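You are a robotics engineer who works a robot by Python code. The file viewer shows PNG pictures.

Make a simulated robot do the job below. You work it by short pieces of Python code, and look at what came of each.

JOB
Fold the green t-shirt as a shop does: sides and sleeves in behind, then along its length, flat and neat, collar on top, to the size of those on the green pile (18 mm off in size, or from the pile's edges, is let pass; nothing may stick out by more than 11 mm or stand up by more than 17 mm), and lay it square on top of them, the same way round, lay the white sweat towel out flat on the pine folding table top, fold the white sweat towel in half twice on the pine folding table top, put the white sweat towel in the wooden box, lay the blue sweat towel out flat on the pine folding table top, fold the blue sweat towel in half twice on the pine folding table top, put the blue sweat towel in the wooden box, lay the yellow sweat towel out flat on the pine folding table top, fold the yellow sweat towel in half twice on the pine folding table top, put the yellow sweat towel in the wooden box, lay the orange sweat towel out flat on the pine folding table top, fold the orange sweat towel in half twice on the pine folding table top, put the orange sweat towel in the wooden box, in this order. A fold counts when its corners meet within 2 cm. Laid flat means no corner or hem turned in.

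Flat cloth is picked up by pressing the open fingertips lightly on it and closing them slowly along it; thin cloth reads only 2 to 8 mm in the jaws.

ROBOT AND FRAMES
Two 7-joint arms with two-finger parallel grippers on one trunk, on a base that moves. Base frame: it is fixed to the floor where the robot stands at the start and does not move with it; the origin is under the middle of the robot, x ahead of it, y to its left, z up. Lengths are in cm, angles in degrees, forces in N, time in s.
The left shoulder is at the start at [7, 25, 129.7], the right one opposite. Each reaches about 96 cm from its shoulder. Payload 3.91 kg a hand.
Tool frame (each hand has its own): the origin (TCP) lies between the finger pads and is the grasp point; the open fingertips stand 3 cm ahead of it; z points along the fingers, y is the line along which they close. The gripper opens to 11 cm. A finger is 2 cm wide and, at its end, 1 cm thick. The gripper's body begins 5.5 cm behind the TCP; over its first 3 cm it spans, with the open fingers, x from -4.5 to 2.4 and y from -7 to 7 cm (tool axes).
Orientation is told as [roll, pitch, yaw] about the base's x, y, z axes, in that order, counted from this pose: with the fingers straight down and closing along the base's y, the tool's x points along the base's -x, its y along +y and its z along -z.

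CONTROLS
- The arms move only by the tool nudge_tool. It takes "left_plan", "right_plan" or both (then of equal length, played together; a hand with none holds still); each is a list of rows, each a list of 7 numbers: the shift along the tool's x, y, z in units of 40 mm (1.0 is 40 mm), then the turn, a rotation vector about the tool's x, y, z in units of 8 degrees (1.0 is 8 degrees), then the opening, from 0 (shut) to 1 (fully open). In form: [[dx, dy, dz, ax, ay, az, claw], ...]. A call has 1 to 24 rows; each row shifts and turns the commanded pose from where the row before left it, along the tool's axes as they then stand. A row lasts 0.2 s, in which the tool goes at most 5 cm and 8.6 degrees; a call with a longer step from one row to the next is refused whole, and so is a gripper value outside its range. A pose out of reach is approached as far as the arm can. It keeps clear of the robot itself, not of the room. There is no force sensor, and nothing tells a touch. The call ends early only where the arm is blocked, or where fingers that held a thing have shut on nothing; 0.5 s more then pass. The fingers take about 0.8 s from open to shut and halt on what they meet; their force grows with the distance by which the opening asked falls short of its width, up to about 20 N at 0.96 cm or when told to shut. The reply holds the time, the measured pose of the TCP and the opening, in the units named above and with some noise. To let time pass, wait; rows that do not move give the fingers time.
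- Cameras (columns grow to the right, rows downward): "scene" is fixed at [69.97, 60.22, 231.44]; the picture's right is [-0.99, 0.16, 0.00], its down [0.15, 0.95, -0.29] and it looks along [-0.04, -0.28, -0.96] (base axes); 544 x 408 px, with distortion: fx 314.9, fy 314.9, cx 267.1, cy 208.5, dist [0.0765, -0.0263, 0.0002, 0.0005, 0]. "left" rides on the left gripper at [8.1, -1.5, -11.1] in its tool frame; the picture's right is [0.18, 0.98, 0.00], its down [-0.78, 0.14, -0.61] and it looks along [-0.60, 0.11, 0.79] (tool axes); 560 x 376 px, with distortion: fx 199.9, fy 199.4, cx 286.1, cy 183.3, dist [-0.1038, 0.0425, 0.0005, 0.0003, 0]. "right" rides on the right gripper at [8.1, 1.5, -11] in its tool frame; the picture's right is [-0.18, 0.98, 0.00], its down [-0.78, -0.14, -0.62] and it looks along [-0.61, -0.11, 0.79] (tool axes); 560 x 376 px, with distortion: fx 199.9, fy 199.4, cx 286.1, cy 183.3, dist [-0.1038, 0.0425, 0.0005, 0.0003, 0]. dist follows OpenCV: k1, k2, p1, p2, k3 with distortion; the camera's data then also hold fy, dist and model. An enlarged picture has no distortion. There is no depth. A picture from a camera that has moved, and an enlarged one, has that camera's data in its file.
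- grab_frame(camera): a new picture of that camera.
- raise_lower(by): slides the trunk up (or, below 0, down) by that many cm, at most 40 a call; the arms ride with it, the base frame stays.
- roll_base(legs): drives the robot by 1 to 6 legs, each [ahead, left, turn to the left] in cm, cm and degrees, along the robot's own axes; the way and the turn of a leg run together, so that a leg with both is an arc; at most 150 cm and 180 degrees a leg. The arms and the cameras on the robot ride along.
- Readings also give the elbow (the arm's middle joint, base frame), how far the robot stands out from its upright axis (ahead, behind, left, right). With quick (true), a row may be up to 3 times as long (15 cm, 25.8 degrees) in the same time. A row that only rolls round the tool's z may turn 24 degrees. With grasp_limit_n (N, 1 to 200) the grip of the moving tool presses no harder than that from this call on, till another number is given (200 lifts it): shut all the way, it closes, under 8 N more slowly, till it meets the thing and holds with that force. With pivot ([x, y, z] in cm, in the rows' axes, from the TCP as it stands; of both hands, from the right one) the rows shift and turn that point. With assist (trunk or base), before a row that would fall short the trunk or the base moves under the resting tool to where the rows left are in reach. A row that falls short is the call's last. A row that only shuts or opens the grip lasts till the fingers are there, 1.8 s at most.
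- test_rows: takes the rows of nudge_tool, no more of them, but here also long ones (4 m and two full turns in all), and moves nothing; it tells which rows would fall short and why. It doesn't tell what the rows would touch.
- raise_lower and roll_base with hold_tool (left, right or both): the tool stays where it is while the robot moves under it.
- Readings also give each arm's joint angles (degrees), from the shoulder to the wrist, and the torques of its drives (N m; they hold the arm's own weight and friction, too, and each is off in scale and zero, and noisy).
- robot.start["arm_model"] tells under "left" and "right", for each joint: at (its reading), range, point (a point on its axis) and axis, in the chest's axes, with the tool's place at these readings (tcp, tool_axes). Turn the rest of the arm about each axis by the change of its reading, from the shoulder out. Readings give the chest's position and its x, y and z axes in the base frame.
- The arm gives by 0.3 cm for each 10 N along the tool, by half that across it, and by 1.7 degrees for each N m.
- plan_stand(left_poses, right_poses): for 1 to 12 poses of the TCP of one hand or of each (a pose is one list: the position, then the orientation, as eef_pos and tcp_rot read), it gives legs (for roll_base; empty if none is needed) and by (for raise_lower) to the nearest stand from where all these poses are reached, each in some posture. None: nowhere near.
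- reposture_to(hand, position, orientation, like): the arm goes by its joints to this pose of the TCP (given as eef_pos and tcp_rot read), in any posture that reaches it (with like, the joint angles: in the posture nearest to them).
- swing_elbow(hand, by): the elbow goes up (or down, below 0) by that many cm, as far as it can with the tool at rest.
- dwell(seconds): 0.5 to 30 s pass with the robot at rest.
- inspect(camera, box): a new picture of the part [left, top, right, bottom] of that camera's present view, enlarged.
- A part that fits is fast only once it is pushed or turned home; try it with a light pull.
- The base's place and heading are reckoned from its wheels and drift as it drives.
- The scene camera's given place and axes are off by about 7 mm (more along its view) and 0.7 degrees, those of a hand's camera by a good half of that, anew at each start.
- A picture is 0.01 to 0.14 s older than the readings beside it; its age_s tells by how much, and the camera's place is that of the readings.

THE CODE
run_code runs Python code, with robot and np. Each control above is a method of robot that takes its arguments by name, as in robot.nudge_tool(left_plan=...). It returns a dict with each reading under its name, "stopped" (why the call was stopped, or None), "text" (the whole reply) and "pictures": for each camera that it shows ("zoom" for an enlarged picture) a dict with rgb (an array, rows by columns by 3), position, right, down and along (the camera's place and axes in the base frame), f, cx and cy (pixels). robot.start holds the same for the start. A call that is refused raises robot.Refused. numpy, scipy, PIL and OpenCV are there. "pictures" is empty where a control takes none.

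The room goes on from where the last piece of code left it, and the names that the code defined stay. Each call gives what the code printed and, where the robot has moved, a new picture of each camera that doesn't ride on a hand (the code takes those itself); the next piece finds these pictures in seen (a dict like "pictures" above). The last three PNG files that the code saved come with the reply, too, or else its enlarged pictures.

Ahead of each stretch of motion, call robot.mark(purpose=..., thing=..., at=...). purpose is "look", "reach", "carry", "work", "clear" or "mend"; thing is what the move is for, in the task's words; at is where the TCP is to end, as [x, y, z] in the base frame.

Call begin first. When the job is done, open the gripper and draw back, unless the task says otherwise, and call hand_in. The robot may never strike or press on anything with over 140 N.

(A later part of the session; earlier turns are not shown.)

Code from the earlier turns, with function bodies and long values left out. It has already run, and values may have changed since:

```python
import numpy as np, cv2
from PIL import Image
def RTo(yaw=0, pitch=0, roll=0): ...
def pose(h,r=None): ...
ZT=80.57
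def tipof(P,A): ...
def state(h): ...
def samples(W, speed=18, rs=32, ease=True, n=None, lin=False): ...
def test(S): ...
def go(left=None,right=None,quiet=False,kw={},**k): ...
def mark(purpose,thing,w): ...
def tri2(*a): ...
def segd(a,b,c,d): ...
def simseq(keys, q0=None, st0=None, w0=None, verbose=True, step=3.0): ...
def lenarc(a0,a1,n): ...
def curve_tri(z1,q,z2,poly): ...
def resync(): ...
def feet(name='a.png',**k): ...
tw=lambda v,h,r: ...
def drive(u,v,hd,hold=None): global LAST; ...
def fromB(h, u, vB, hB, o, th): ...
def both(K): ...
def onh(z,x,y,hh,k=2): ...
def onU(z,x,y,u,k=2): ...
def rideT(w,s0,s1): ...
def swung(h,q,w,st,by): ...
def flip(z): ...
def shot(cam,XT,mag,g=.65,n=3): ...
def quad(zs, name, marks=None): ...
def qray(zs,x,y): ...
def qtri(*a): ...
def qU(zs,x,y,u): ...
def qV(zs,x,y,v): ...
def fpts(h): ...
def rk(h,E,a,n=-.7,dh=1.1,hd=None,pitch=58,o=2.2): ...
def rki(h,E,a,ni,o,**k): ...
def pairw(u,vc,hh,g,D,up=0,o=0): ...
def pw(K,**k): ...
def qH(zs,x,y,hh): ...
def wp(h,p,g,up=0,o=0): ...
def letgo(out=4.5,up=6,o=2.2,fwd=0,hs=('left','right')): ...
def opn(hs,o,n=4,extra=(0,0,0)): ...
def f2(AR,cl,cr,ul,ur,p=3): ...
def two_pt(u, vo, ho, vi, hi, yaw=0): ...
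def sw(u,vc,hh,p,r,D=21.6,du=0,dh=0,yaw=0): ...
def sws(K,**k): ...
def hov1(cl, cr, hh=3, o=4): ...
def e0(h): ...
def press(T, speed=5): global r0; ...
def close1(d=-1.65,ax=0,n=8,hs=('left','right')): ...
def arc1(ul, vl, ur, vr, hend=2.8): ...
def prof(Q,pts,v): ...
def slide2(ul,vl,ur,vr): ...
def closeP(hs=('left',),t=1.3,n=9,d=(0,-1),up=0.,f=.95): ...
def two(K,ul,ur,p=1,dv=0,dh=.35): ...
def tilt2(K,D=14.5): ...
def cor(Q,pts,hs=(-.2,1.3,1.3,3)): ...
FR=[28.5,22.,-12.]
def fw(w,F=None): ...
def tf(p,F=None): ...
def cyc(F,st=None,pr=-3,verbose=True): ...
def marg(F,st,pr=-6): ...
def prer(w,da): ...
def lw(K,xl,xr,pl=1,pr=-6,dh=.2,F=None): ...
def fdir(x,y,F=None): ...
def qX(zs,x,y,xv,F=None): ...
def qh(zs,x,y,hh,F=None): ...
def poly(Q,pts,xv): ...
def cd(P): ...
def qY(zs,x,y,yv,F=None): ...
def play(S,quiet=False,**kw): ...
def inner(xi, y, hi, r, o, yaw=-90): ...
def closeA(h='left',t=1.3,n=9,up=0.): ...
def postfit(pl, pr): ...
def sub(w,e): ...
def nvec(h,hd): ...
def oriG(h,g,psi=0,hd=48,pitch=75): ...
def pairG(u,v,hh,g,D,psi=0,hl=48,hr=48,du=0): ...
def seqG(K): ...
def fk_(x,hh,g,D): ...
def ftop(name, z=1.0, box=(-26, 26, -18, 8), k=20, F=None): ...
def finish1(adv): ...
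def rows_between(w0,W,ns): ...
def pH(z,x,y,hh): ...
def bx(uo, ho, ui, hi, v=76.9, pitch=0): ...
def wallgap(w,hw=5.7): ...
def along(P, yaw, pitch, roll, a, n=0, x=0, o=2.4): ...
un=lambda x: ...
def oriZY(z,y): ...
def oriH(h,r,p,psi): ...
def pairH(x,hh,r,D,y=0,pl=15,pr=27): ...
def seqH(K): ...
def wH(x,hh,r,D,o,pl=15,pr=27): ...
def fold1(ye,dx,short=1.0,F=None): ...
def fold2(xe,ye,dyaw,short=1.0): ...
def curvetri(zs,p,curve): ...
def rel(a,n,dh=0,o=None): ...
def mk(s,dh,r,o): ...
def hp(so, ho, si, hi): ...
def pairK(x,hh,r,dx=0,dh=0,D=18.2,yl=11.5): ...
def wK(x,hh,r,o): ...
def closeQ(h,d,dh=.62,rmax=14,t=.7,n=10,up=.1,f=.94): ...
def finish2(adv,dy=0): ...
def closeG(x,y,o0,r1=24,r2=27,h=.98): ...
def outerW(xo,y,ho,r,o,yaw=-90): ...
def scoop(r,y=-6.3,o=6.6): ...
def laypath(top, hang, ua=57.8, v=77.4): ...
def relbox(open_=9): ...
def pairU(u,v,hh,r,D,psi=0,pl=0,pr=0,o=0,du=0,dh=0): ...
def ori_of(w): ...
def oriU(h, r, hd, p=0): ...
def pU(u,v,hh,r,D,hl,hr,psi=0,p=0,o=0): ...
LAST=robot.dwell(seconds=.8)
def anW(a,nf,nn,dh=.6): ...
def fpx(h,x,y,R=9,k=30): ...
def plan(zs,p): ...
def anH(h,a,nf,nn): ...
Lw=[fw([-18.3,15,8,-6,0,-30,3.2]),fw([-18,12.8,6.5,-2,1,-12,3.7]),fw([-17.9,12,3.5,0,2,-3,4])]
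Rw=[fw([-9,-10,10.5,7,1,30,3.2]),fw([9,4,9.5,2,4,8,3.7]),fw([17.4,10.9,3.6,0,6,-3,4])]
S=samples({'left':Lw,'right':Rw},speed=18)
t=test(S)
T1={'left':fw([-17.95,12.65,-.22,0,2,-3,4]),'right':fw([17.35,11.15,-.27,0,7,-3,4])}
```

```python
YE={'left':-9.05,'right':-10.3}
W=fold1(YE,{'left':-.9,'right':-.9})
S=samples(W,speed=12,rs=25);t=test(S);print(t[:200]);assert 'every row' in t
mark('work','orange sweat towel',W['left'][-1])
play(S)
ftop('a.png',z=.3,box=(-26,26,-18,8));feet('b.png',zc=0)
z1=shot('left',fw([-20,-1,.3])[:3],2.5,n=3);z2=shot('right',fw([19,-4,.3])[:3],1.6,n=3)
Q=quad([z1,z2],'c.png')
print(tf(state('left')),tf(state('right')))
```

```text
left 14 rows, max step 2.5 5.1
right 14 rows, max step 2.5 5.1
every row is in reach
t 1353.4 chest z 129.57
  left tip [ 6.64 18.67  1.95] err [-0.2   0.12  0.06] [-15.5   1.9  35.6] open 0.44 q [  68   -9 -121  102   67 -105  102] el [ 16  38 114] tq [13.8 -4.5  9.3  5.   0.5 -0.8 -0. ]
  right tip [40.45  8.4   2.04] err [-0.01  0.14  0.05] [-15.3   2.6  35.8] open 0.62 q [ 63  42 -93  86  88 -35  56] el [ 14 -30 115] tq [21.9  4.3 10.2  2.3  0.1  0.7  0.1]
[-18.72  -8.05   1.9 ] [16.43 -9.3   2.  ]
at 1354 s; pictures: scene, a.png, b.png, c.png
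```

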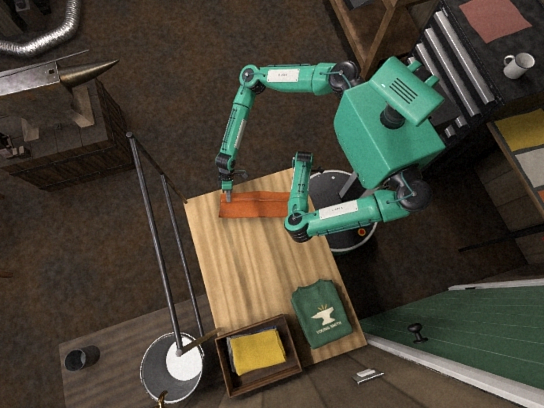

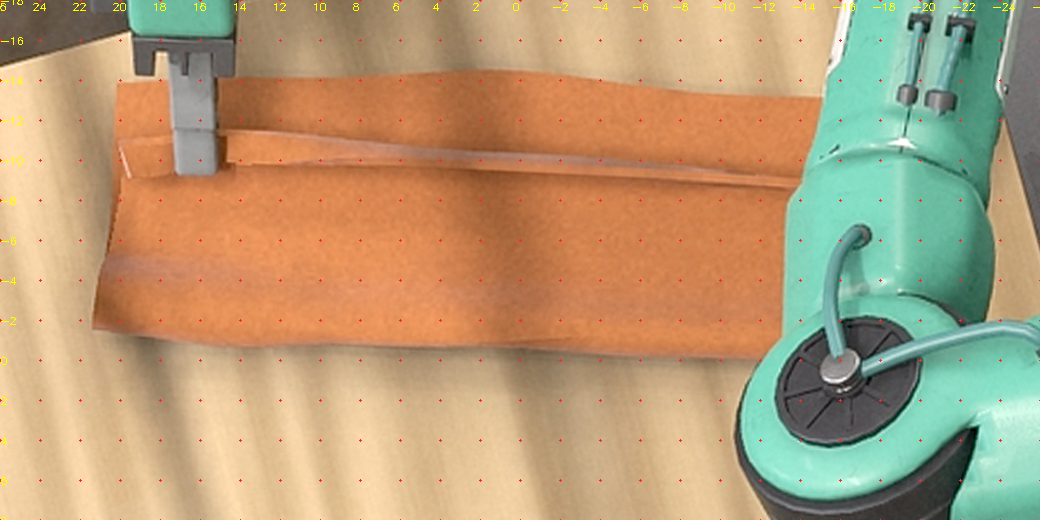

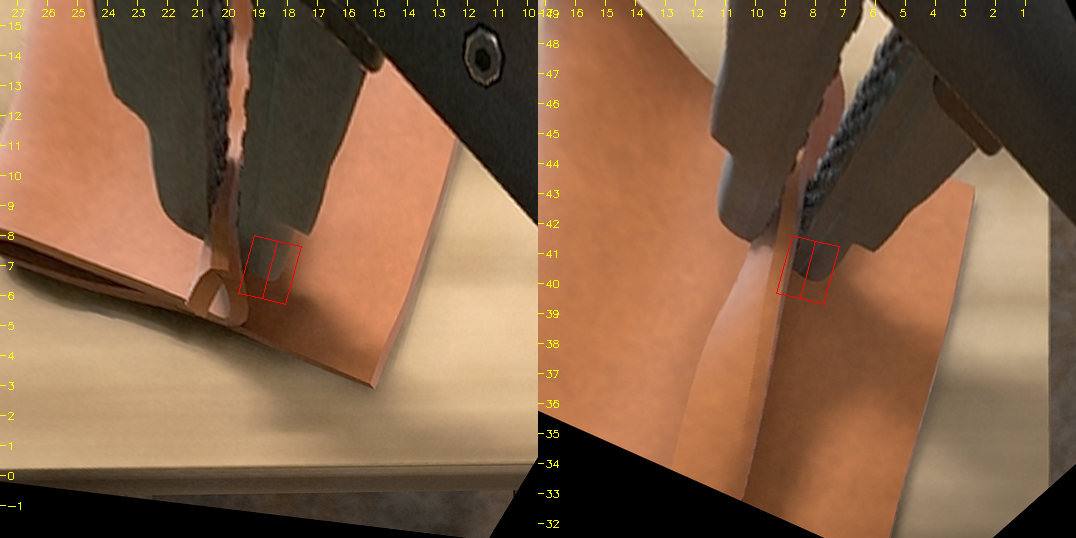

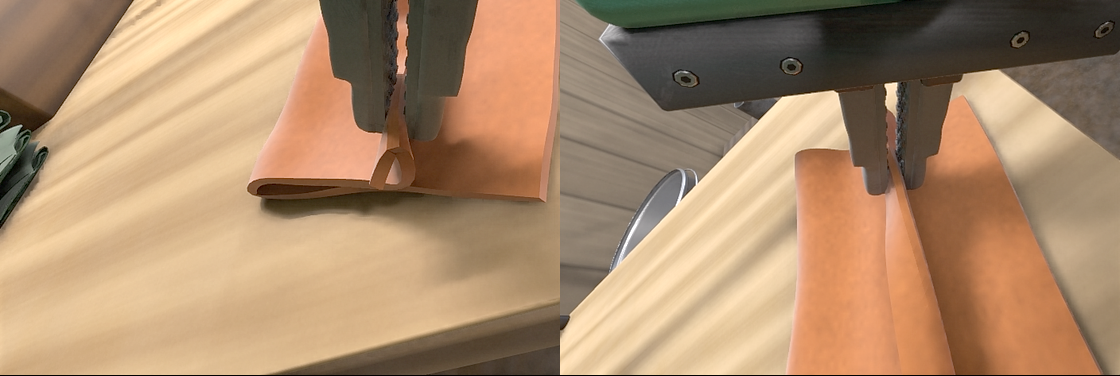

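```python
print('L bottom corner',fpx('left',374,387),' R bottom corner',fpx('right',974,187))
for hh in(0,.4,.8): print(hh,tf(qH(Q,248,187,hh)).round(2))
print('corner',tf(qH(Q,545,201,-.4)).round(2))
for hh in(.3,.8,1.3): print(hh,'bend',tf(qH(Q,413,183,hh)).round(2),'crest',tf(qH(Q,398,147,hh+1.6)).round(2),'corner',tf(qH(Q,375,187,hh+.3)).round(2))
for hh in(.5,1,1.5): print(hh,'far apex',tf(qH(Q,795,153,hh)).round(2))
```

```text
L bottom corner [-21.59 -12.41]  R bottom corner [ 20.53 -13.93]
0 [-20.05   1.92   0.  ]
0.4 [-20.29   1.29   0.4 ]
0.8 [-20.53   0.68   0.8 ]
corner [-21.45 -12.27  -0.4 ]
0.3 bend [-20.84  -7.91   0.3 ] crest [-20.38  -8.28   1.9 ] corner [-21.01  -6.52   0.6 ]
0.8 bend [-21.11  -8.3    0.8 ] crest [-20.71  -8.71   2.4 ] corner [-21.28  -6.98   1.1 ]
1.3 bend [-21.38  -8.69   1.3 ] crest [-21.04  -9.14   2.9 ] corner [-21.55  -7.43   1.6 ]
0.5 far apex [24.14  0.88  0.5 ]
1 far apex [23.53  0.24  1.  ]
1.5 far apex [22.92 -0.4   1.5 ]
at 1354 s; pictures: none, as the robot has not moved
```

```python
finish1({'left':1.1,'right':.7})
Rw=[fw([18,-12,7.5,50,2,12,3.4]),fw([19.2,-8.4,5.5,80,1,9,3.7]),fw([19.5,-7.5,3.2,85,1,8,3.8])]
S=samples({'right':Rw},speed=14,rs=35);t=test(S);print(t[:200]);assert 'every row' in t
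mark('reach','orange sweat towel',Rw[-1])
play(S)
ftop('a.png',z=.3,box=(-26,26,-18,8));feet('b.png',zc=0.2)
z1=shot('right',fw([20.3,-12.5,.2])[:3],5,n=3);z2=shot('left',fw([-21,-12,.2])[:3],6,n=3);z3=shot('right',fw([20,-6,.2])[:3],2.2,n=3);z4=shot('left',fw([-20,-6,.2])[:3],2.8,n=3)
Q=quad([z1,z2,z3,z4],'c.png')
```

```text
right 13 rows, max step 1.6 6.7
every row is in reach
t 1361.9 chest z 129.57
  left tip [ 5.25 13.85  8.4 ] err [-0.27  0.1   0.14] [-15.2   2.1  14.7] open 2.97 q [  71   -2 -109  114   66  -97  102] el [ 17  42 116] tq [14.5 -2.8  9.3  5.2 -0.1 -0.2  0.1]
  right tip [43.9   9.32  3.24] err [0.02 0.1  0.04] [69.7  1.   8.3] open 3.72 q [ 74  21 -99  62  91 -72 -24] el [ 22 -17 119] tq [26.   0.7  8.8  1.2  0.2  0.1  0.1]
at 1362 s; pictures: scene, a.png, b.png, c.png
```

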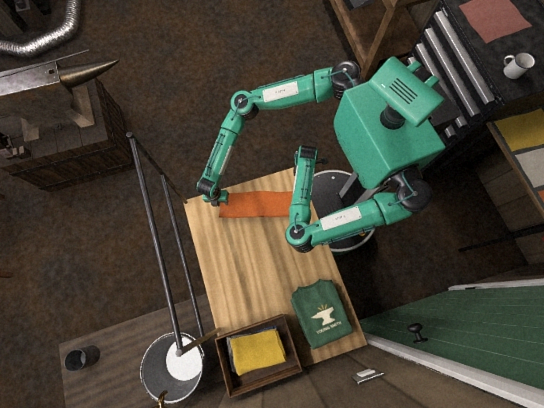

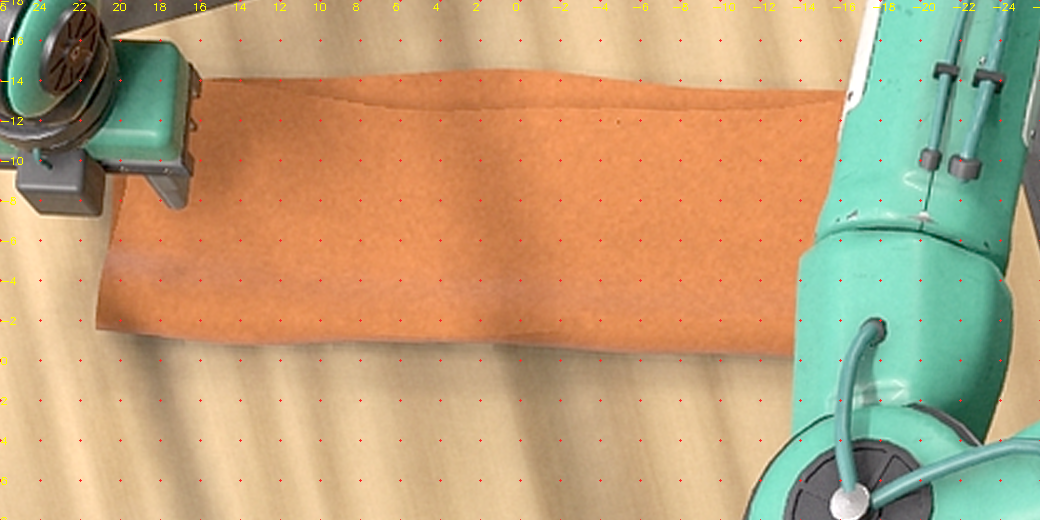

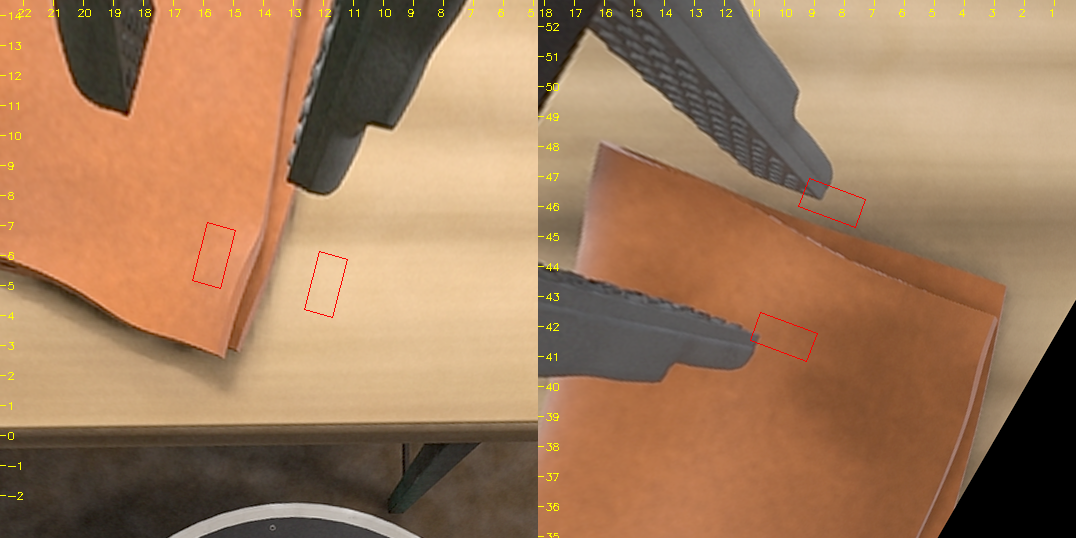

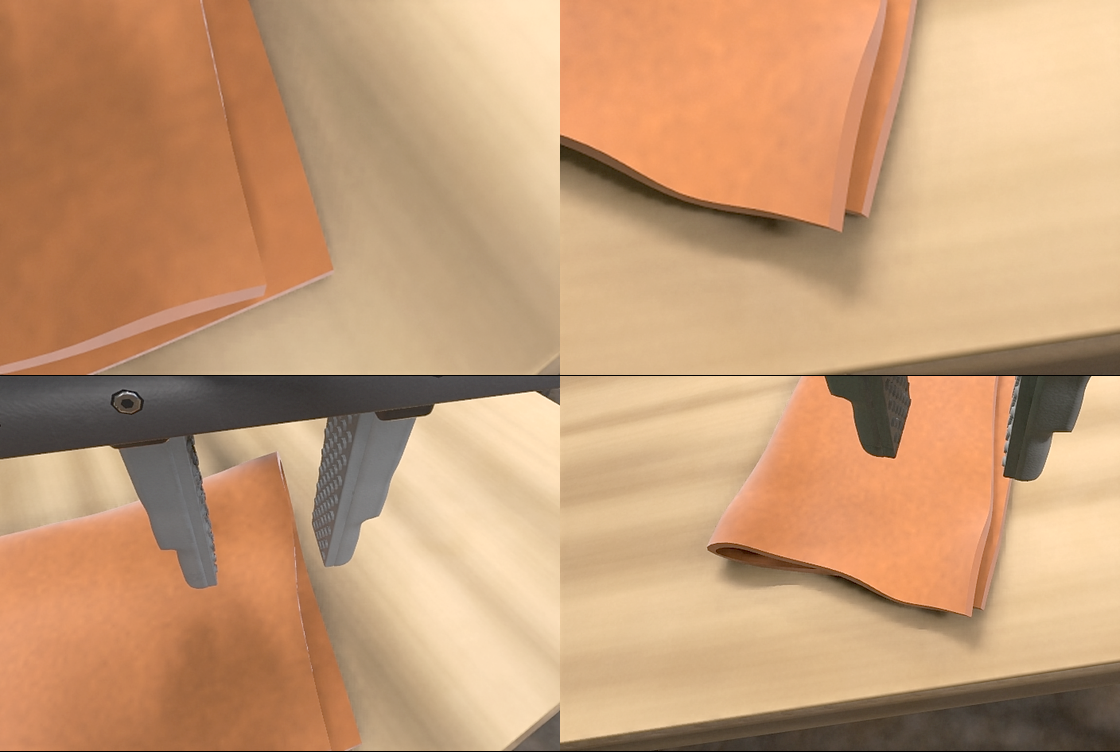

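```python
for n_,p in dict(L1=(238,350),L2=(224,357)).items(): print(n_,fpx('left',*p))
for n_,p in dict(bot=(1006,286),top=(996,316),h0=(750,201),h1=(810,222),t1=(810,238),h2=(870,243),t2=(870,271),apex=(600,142)).items(): print(n_,fpx('right',*p))
```

```text
L1 [-21.6  -12.69]
L2 [-21.95 -12.3 ]
bot [ 20.69 -14.01]
top [ 19.64 -13.95]
h0 [21.22 -5.04]
h1 [21.06 -7.15]
t1 [20.55 -7.29]
h2 [20.9  -9.26]
t2 [20.  -9.5]
apex [21.83  0.3 ]
at 1362 s; pictures: none, as the robot has not moved
```

```python
T2={'right':fw([19.72,-7.2,-.3,86,1,8,3.8])}
mark('reach','orange sweat towel',T2['right'])
press(T2)
closeQ('right',fdir(-1,0))
p=state('right')[:3]
Q=quad([shot('right',p+[0,0,.5],5,n=2),shot('right',p,2,n=2),shot('scene',p,14,n=4),shot('right',fw([19,-12,.5])[:3],4,n=2)],'a.png')
print(tf(state('right')))
```

```text
{'right': (2.3, [44.12, 9.49, -0.24])}
right 0.81 4.1
[18.27 -7.3  -0.37]
at 1371 s; pictures: scene, a.png
```

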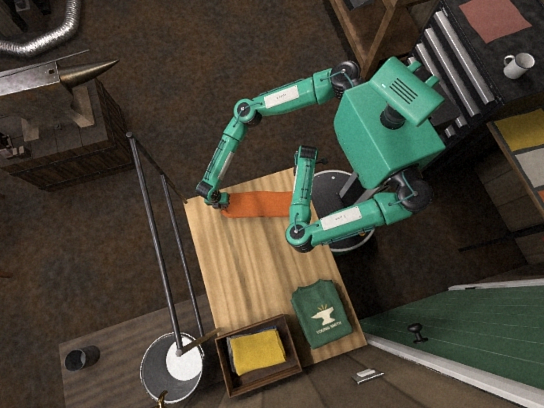

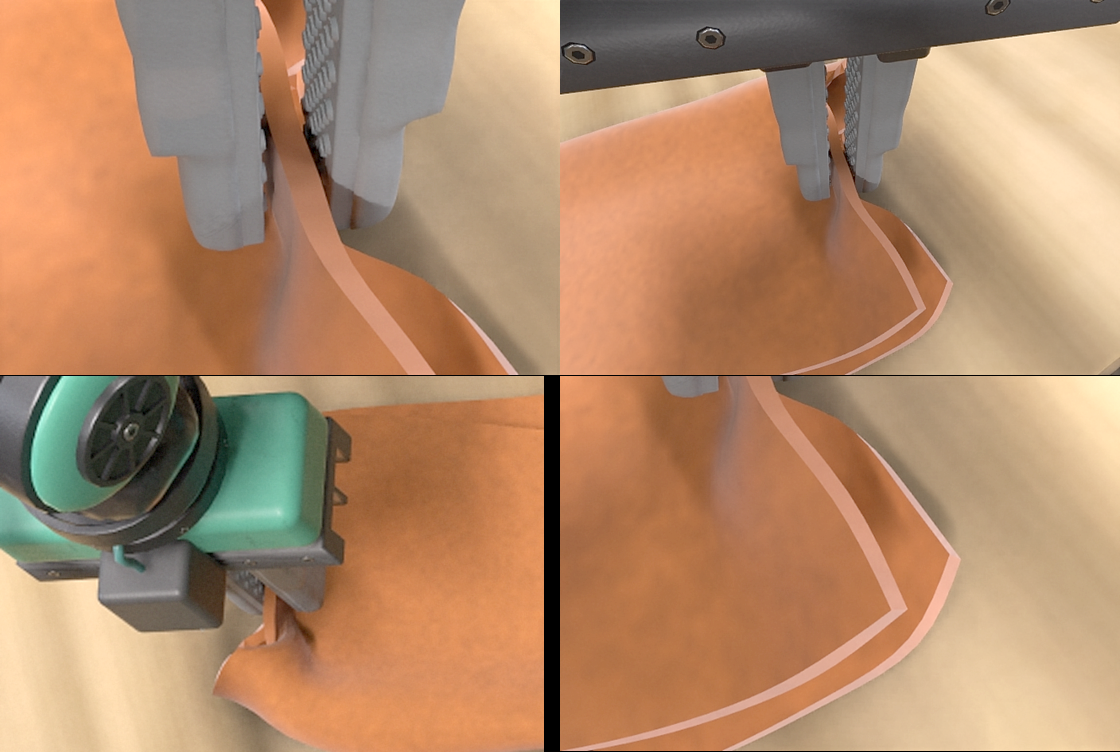

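```python
W2=fold2(-18.9,-6.9,5.5);W2['right'][0][5]=10;W2['right'][1][5]=3
a=tf(state('right'))
wl=fw([a[0]-1.6,a[1],4.6,86.2,1,8,0])
mark('work','orange sweat towel',W2['right'][-1])
play(samples({'right':[W2['right'][0],wl]},speed=7))
p=state('right')[:3]
Q=quad([shot('right',p+[0,0,.3],5,n=2),shot('right',p,1.8,n=2),shot('scene',p,12,n=4),shot('right',fw([18,-12,1.5])[:3],3,n=2)],'a.png')
```

```text
t 1372.8 chest z 129.56
  left tip [ 5.27 13.86  8.4 ] err [-0.25  0.11  0.14] [-15.2   2.1  14.7] open 2.97 q [  71   -2 -109  114   66  -97  102] el [ 17  42 116] tq [14.3 -2.8  9.7  4.9 -0.1 -0.2  0. ]
  right tip [41.19 10.31  4.66] err [-0.    0.16  0.06] [70.8  1.2  8.4] open 0.66 q [ 75  24 -98  70  90 -73 -20] el [ 21 -18 119] tq [26.5  0.4  9.3  1.   0.1  0.1  0. ]
at 1373 s; pictures: scene, a.png
```

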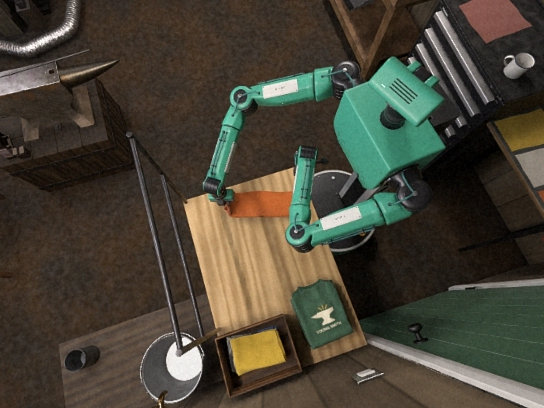

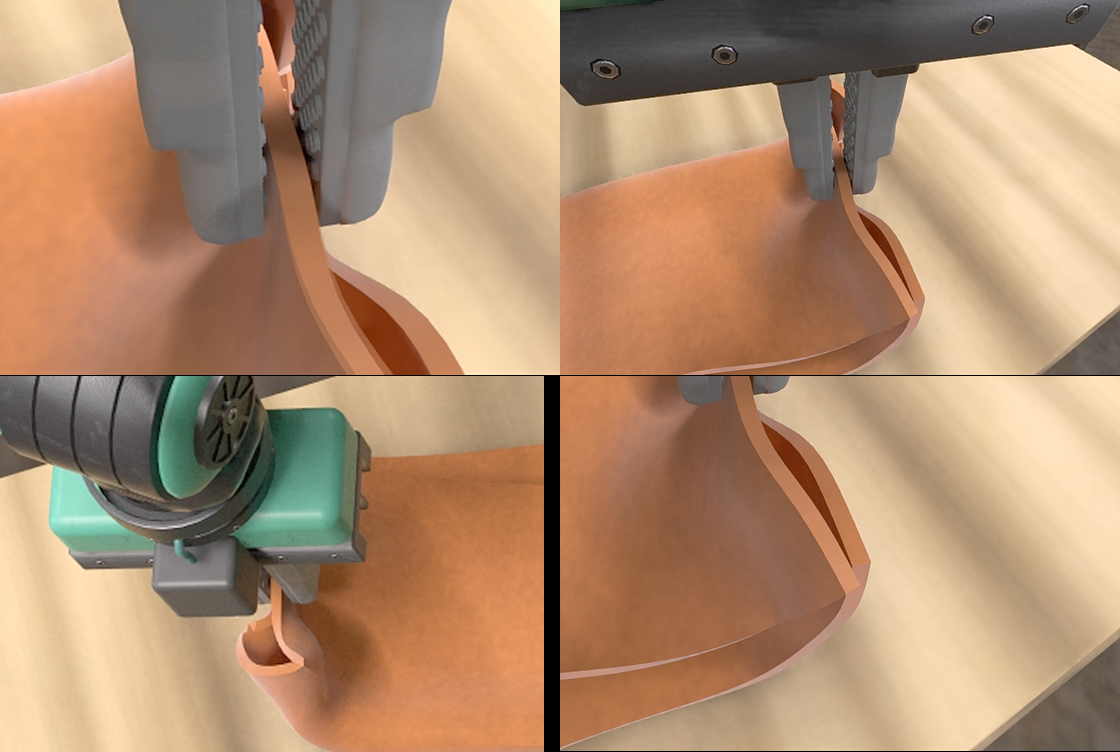

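```python
z=shot('right',p+[0,0,.4],6,g=.55,n=8)
Image.fromarray(cv2.resize(np.ascontiguousarray(z['show']),None,fx=2,fy=2,interpolation=cv2.INTER_CUBIC)).save('a.png')
z=shot('scene',p+[0,2,0],26,g=.6,n=8)
Image.fromarray(cv2.resize(np.ascontiguousarray(z['show']),None,fx=1.6,fy=1.6,interpolation=cv2.INTER_CUBIC)).save('b.png')
r=robot.grab_frame(camera='right');print({k:v for k,v in r.items() if 'open' in k})
```

```text
{}
at 1373 s; pictures: a.png, b.png
```

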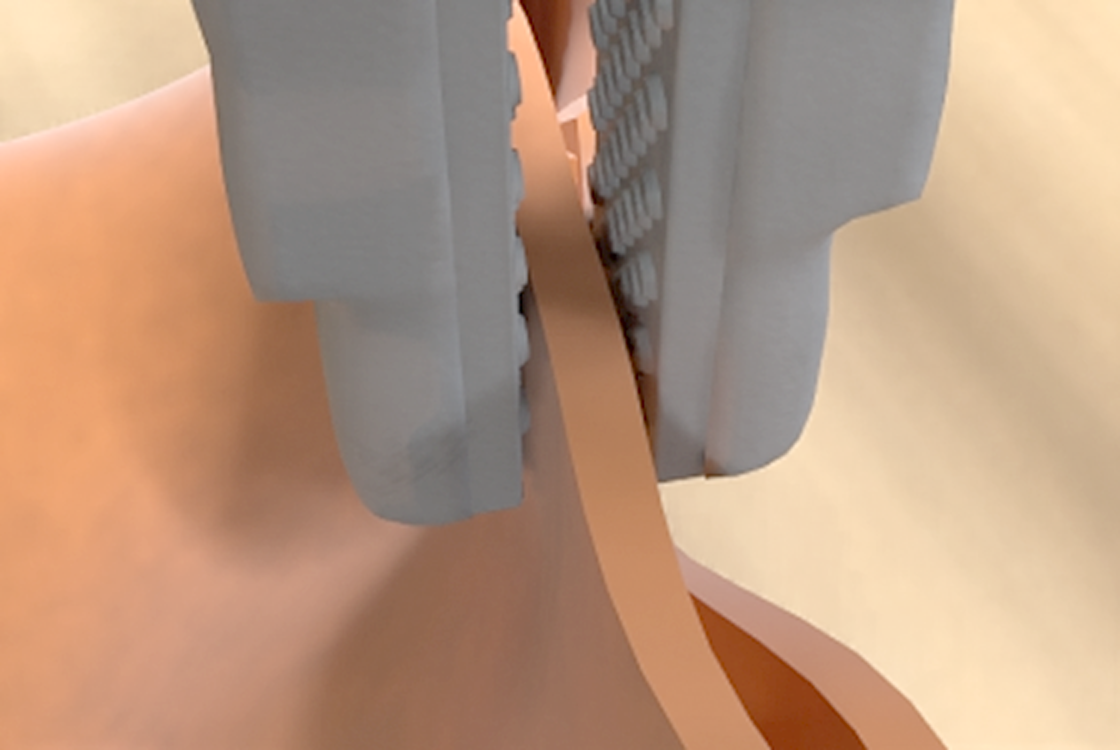

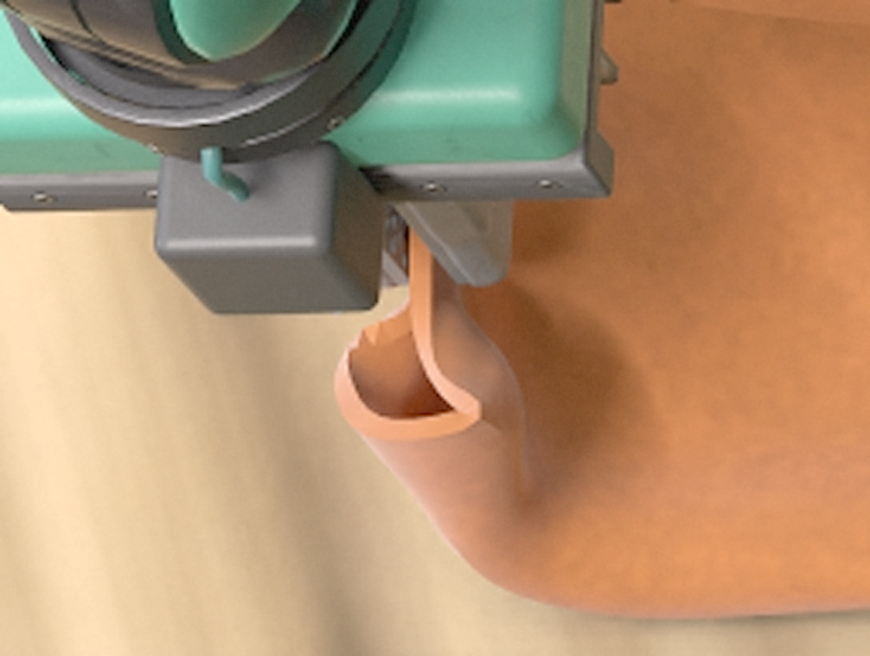

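```python
Wr=W2['right'][1:]
Wl=[fw([-19,-10,9.5,-14,3,14,3.2]),fw([-18.5,-1,11.5,-45,7,12,3.4]),fw([-18.2,6,12,-70,10,11,3.7]),fw([-18,10,11.5,-86,14,10,4]),fw([-18,10.3,11,-90,14,10,4]),fw([-18,10.3,11,-90,14,10,4])]
S=samples({'left':Wl[:3],'right':Wr[:3]},speed=12,rs=33);t=test(S);print(t[:300]);assert 'every row' in t
play(S)
p=state('right')[:3]
Q=quad([shot('right',p+[0,0,.3],4,n=2),shot('right',p-[0,0,3],1.5,n=2),shot('scene',p-[0,0,3],9,n=3),shot('left',p-[0,0,4],1.5,n=2)],'a.png')
```

```text
left 14 rows, max step 2.0 6.3
right 14 rows, max step 2.0 2.2
every row is in reach
t 1377.2 chest z 129.44
  left tip [10.81 32.16 12.12] err [-0.15  0.17  0.12] [-85.1  10.1  10.8] open 3.56 q [  93   38 -126  138   49  -60   22] el [ 10  69 130] tq [14.2 -0.4  7.5  4.5 -0.4  0.2  0. ]
  right tip [24.3  15.1  13.42] err [0.02 0.19 0.12] [ 74.1   1.  -16.8] open 0.64 q [  84   25 -107  118   60  -82   30] el [ 22 -19 125] tq [20.1  0.3  9.6  2.1 -0.2 -0.1  0. ]
at 1377 s; pictures: scene, a.png
```

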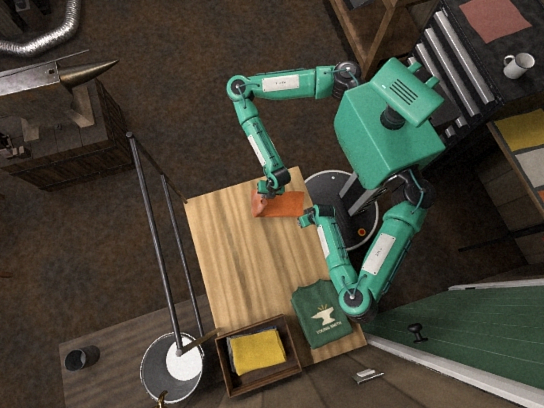

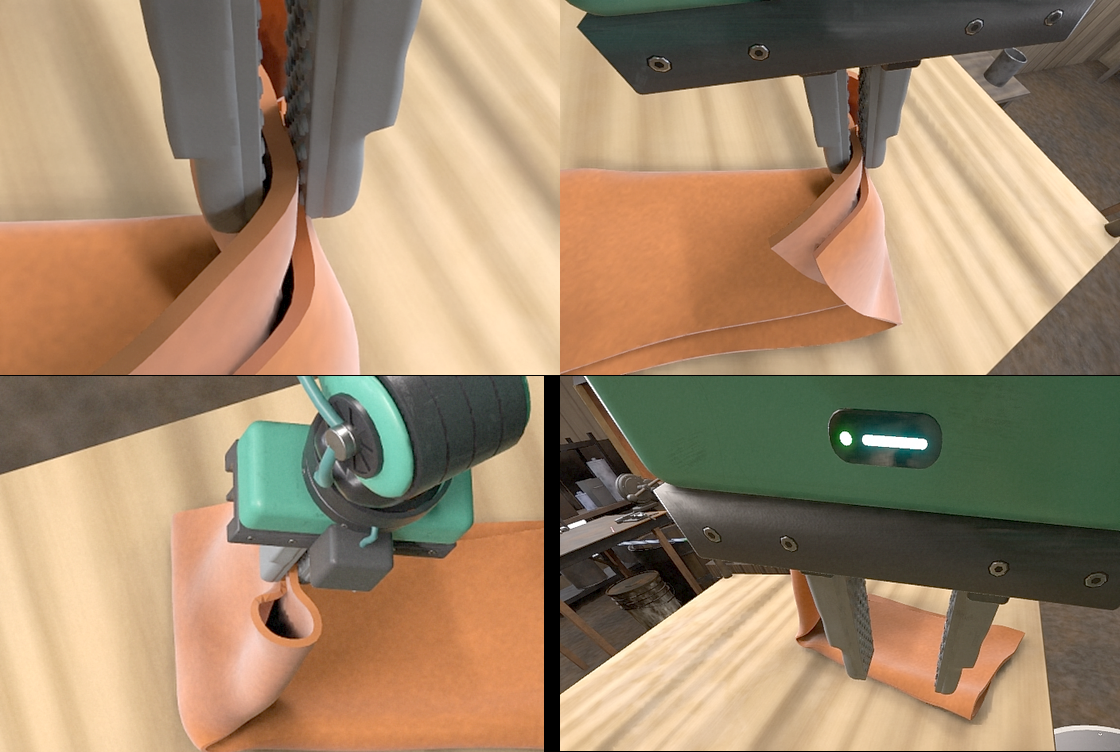

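```python
yw=tf(Wr[-1]);y1=Wr[-1][3]-FR[2];print(yw,y1)
Wr2=[fw([-8.5,-6.95,9.6,y1-.8,1,-25,0]),fw([-14.2,-6.9,6.3,y1,1,-29,0]),fw([-17.0,-6.9,4.4,y1,1,-30,0])]
S=samples({'left':Wl[3:],'right':Wr2},speed=11,rs=33);t=test(S);print(t[:300]);assert 'every row' in t
play(S)
ftop('a.png',z=.5,box=(-28,8,-18,8),k=28)
p=state('right')[:3]
Q=quad([shot('right',p+[0,0,.3],3.5,n=2),shot('right',fw([-19,-11,1.5])[:3],2.5,n=2),shot('left',fw([-19,-6,2])[:3],3,n=2),shot('right',fw([-8,-11,.5])[:3],1.2,n=2)],'b.png')
```

```text
[-17.9  -6.9   2.6] 91.50000000000001
left 11 rows, max step 1.4 4.8
right 11 rows, max step 2.3 2.1
every row is in reach
t 1379.9 chest z 129.5
  left tip [12.11 36.23 11.07] err [-0.17  0.13  0.06] [-105.2   14.1   10.1] open 3.85 q [  92   51 -126  133   60  -48  -18] el [  3  75 130] tq [14.  -0.7  8.3  4.5 -0.3  0.4  0.1]
  right tip [ 8.79 19.55  4.63] err [0.02 0.31 0.24] [ 76.2   0.9 -29.4] open 0.64 q [  70    4 -121  122   38 -101   58] el [ 21  -5 115] tq [16.2 -2.2  7.8  4.6 -0.1 -0.2 -0. ]
at 1380 s; pictures: scene, a.png, b.png
```

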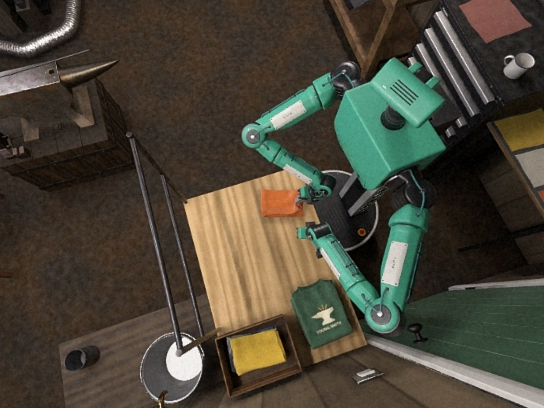

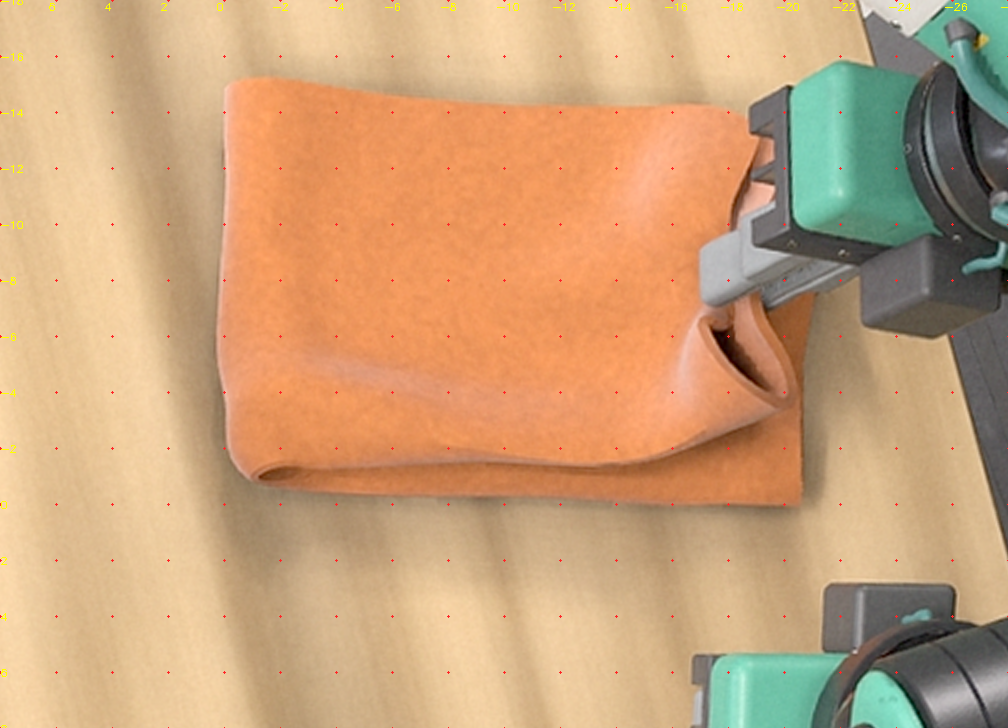

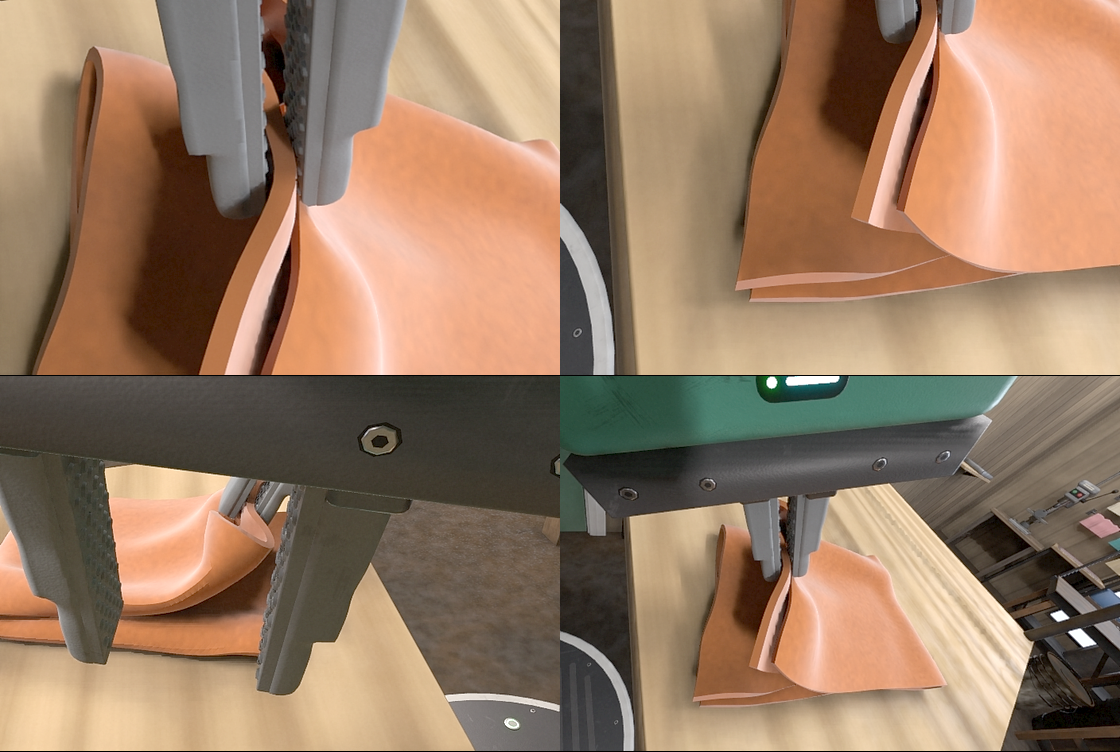

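```python
print('L1',tf(qH(Q,751,298,0)).round(2),'L2',tf(qH(Q,738,285,.6)).round(2),tf(qH(Q,738,285,1)).round(2),'L1 edge',tf(qH(Q,900,296,0)).round(2))
for hh in(1.2,2,2.8): print(hh,'L4 edge',tf(qH(Q,1010,272,hh)).round(2),tf(qH(Q,1110,266,hh)).round(2),'L4 corner',tf(qH(Q,903,211,hh+2.5)).round(2),'L3 corner',tf(qH(Q,860,220,hh+2)).round(2))
```

```text
L1 [-21.16 -13.53   0.  ] L2 [-21.65 -13.25   0.6 ] [-21.74 -13.3    1.  ] L1 edge [-16.67 -14.06   0.  ]
1.2 L4 edge [-13.18 -14.02   1.2 ] [ -8.52 -14.36   1.2 ] L4 corner [-18.2  -12.48   3.7 ] L3 corner [-19.23 -12.5    3.2 ]
2 L4 edge [-13.81 -14.06   2.  ] [ -9.41 -14.38   2.  ] L4 corner [-18.64 -12.62   4.5 ] L3 corner [-19.59 -12.64   4.  ]
2.8 L4 edge [-14.44 -14.11   2.8 ] [-10.29 -14.41   2.8 ] L4 corner [-19.07 -12.78   5.3 ] L3 corner [-19.94 -12.79   4.8 ]
at 1380 s; pictures: none, as the robot has not moved
```

```python
go(right=[fw([-18.2,-6.85,2.6,y1,1,-31,0])],speed=4,quiet=True)
ftop('a.png',z=.5,box=(-28,8,-18,8),k=28)
p=state('right')[:3]
Q=quad([shot('right',p+[0,0,.3],3.5,n=2),shot('right',fw([-19,-11,1.5])[:3],2.5,n=2)],'b.png');print(LAST['right_opening'])
```

```text
0.64
at 1382 s; pictures: scene, a.png, b.png
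```

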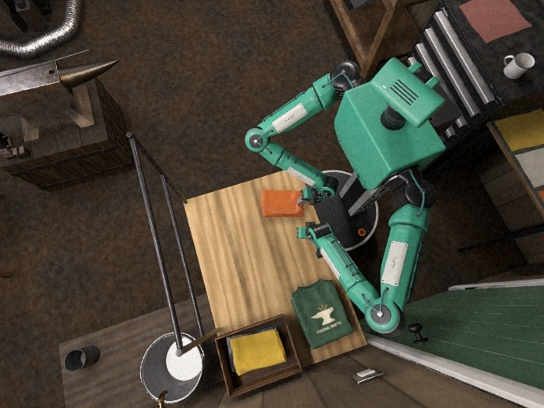

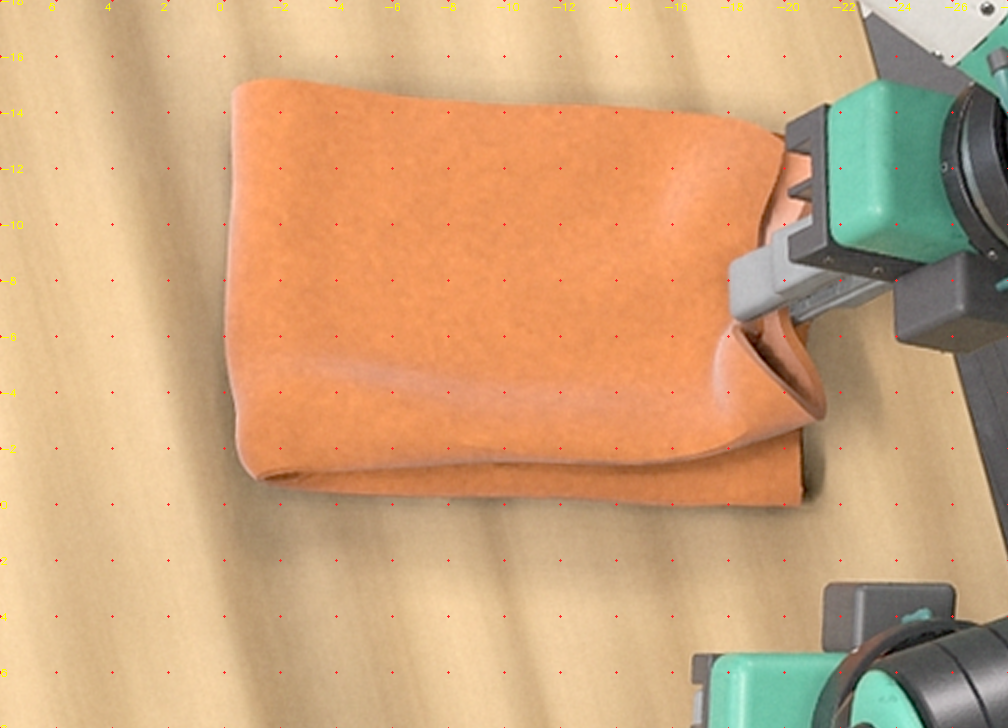

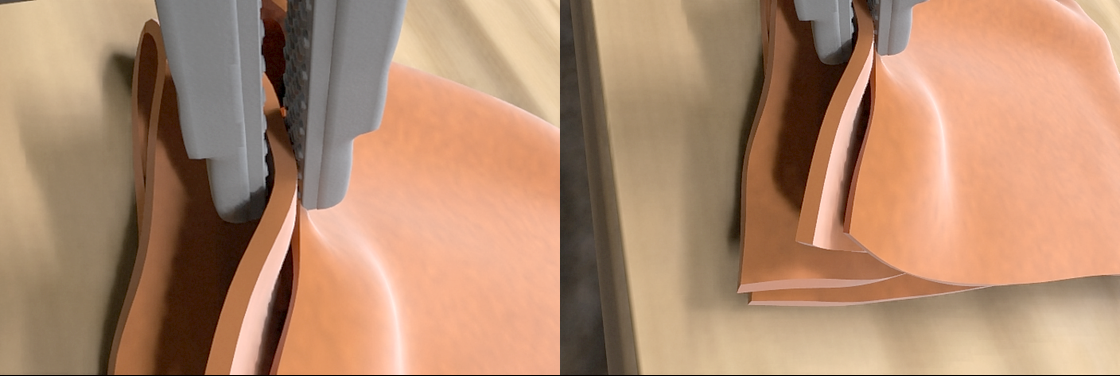

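```python
finish2(1.0,0)
ftop('a.png',z=.5,box=(-28,8,-18,8),k=28)
Q=quad([shot('right',fw([-21,-13,.5])[:3],5,n=2),shot('right',fw([-18,-7,.5])[:3],2.2,n=2),shot('left',fw([-19,-6,1])[:3],3,n=2),shot('scene',fw([-20,-5,.5])[:3],14,n=4)],'b.png')
```

```text
right 12 rows, max step 1.6 3.7
every row is in reach
at 1387 s; pictures: scene, a.png, b.png
```

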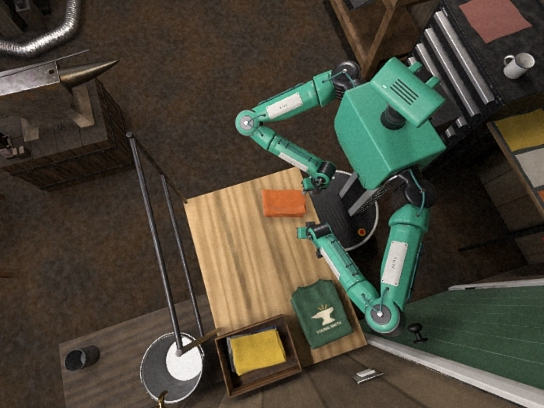

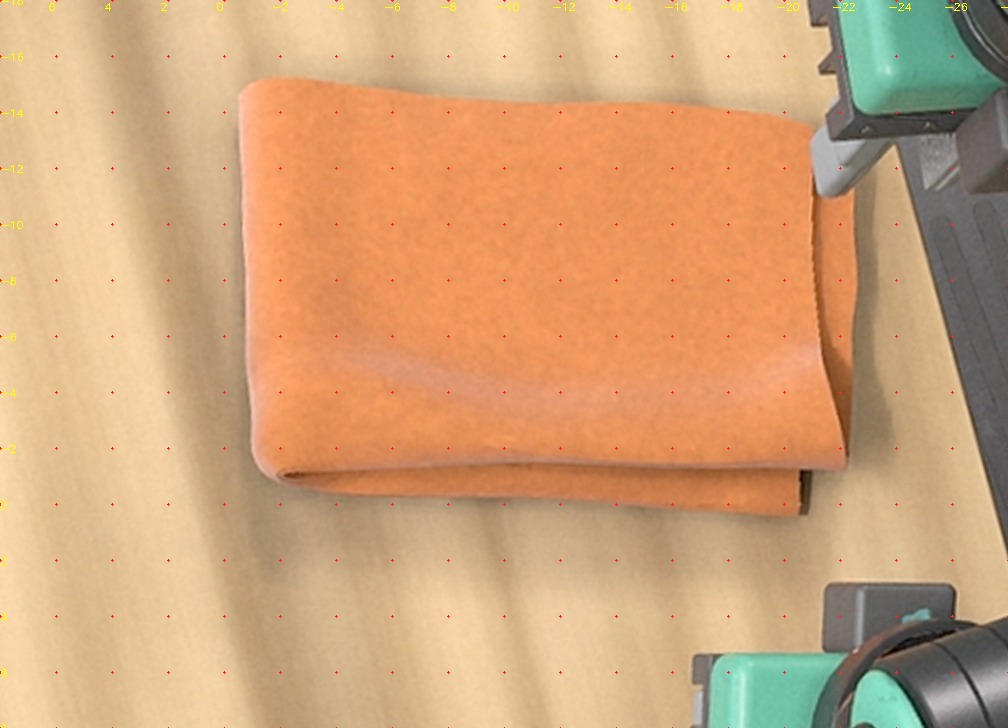

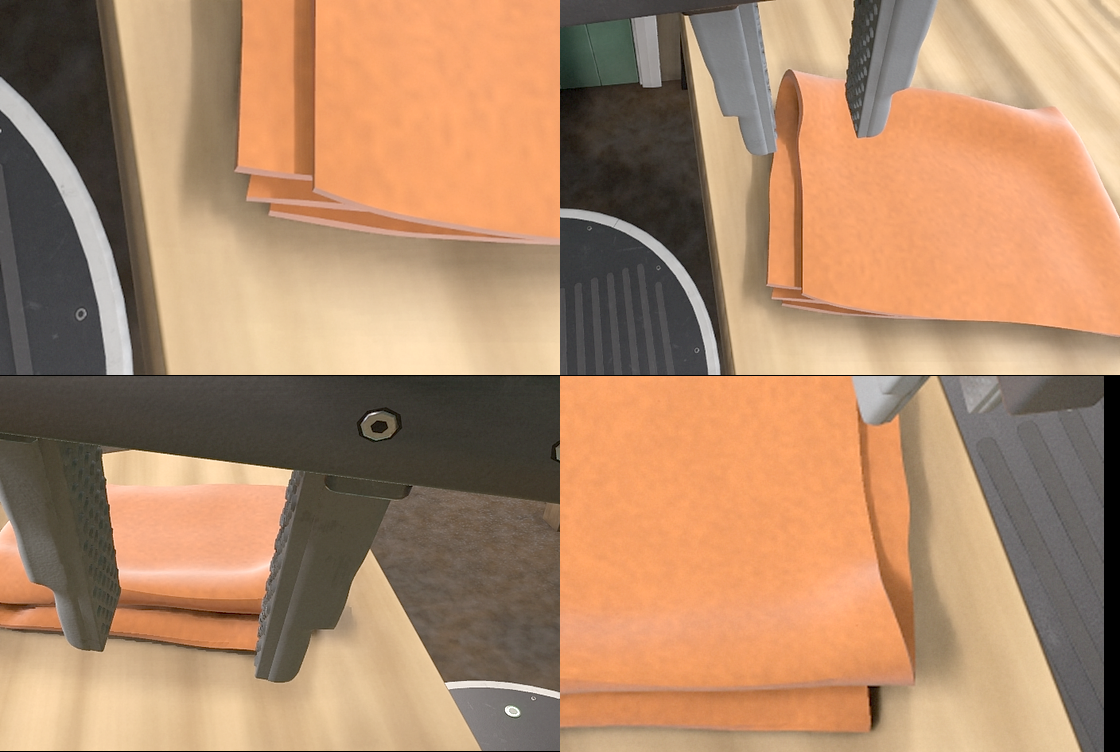

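```python
P=[tf(qH(Q,x,y_,hh)) for x,y_,hh in((313,189,1.6),(234,168,1.1),(247,198,.6),(269,213,0))];cd(P)
P=np.array(P);print(max(np.linalg.norm(a-b) for a in P for b in P))
```

```text
[[-20.4, -13.4, 1.6], [-22.01, -12.93, 1.1], [-21.64, -13.39, 0.6], [-21.07, -13.55, 0.0]]
max horizontal 1.68
1.7501428513124322
at 1387 s; pictures: none, as the robot has not moved
```

```python
print(tf(state('right')),state('right'))
E0r=e0('right');print(E0r)
def sm(x,hh):
    w=np.array(inner(x,-10.6,hh,6,7.6,yaw=90));w[:3]-=[0,0,.2];return w
Rw=[inner(-17,-10.2,5.5,8,6,yaw=95),sm(-15.3,1.9)]
S=samples({'right':Rw},speed=8);t=test(S);print(t[:200]);assert 'every row' in t
mark('mend','orange sweat towel',sm(-18.5,1.1))
play(S)
def lookR():
    global Q
    Q=quad([shot('right',fw([-20.5,-12.8,1])[:3],5,n=2),shot('right',fw([-16,-11,1.2])[:3],3.5,n=2),shot('right',fw([-14,-10,1])[:3],1.5,n=2),shot('left',fw([-15,-8,1.5])[:3],4,n=2)],'b.png')
    P,A=pose('right');ti=tipof(P,A)-[0,0,ZT];AT=RTo(*state('right')[3:6]);print('inner edge',tf(ti-AT[:,1]*(LAST['right_opening']+.6)/2).round(2))
lookR()
```

```text
[-21.52  -9.33   9.06] [  3.8   18.06   9.06  84.5    1.   -13.     2.9 ]
[0.04 0.32 0.34]
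right 8 rows, max step 1.5 2.3
every row is in reach
t 1388.6 chest z 129.52
  left tip [12.12 36.22 11.08] err [-0.16  0.12  0.08] [-105.2   14.    10.1] open 3.85 q [  92   51 -126  133   60  -48  -18] el [  3  75 129] tq [13.4 -1.   8.   4.1 -0.3  0.6  0.1]
  right tip [ 5.5  16.63  1.58] err [-0.02  0.34  0.32] [74.9  0.2 -5.7] open 7.55 q [  67   18 -116  124   48  -82   47] el [ 20 -15 113] tq [15.4 -0.6  7.4  4.6  0.   0.1  0.1]
inner edge [-15.45 -10.27   2.01]
at 1389 s; pictures: scene, b.png
```

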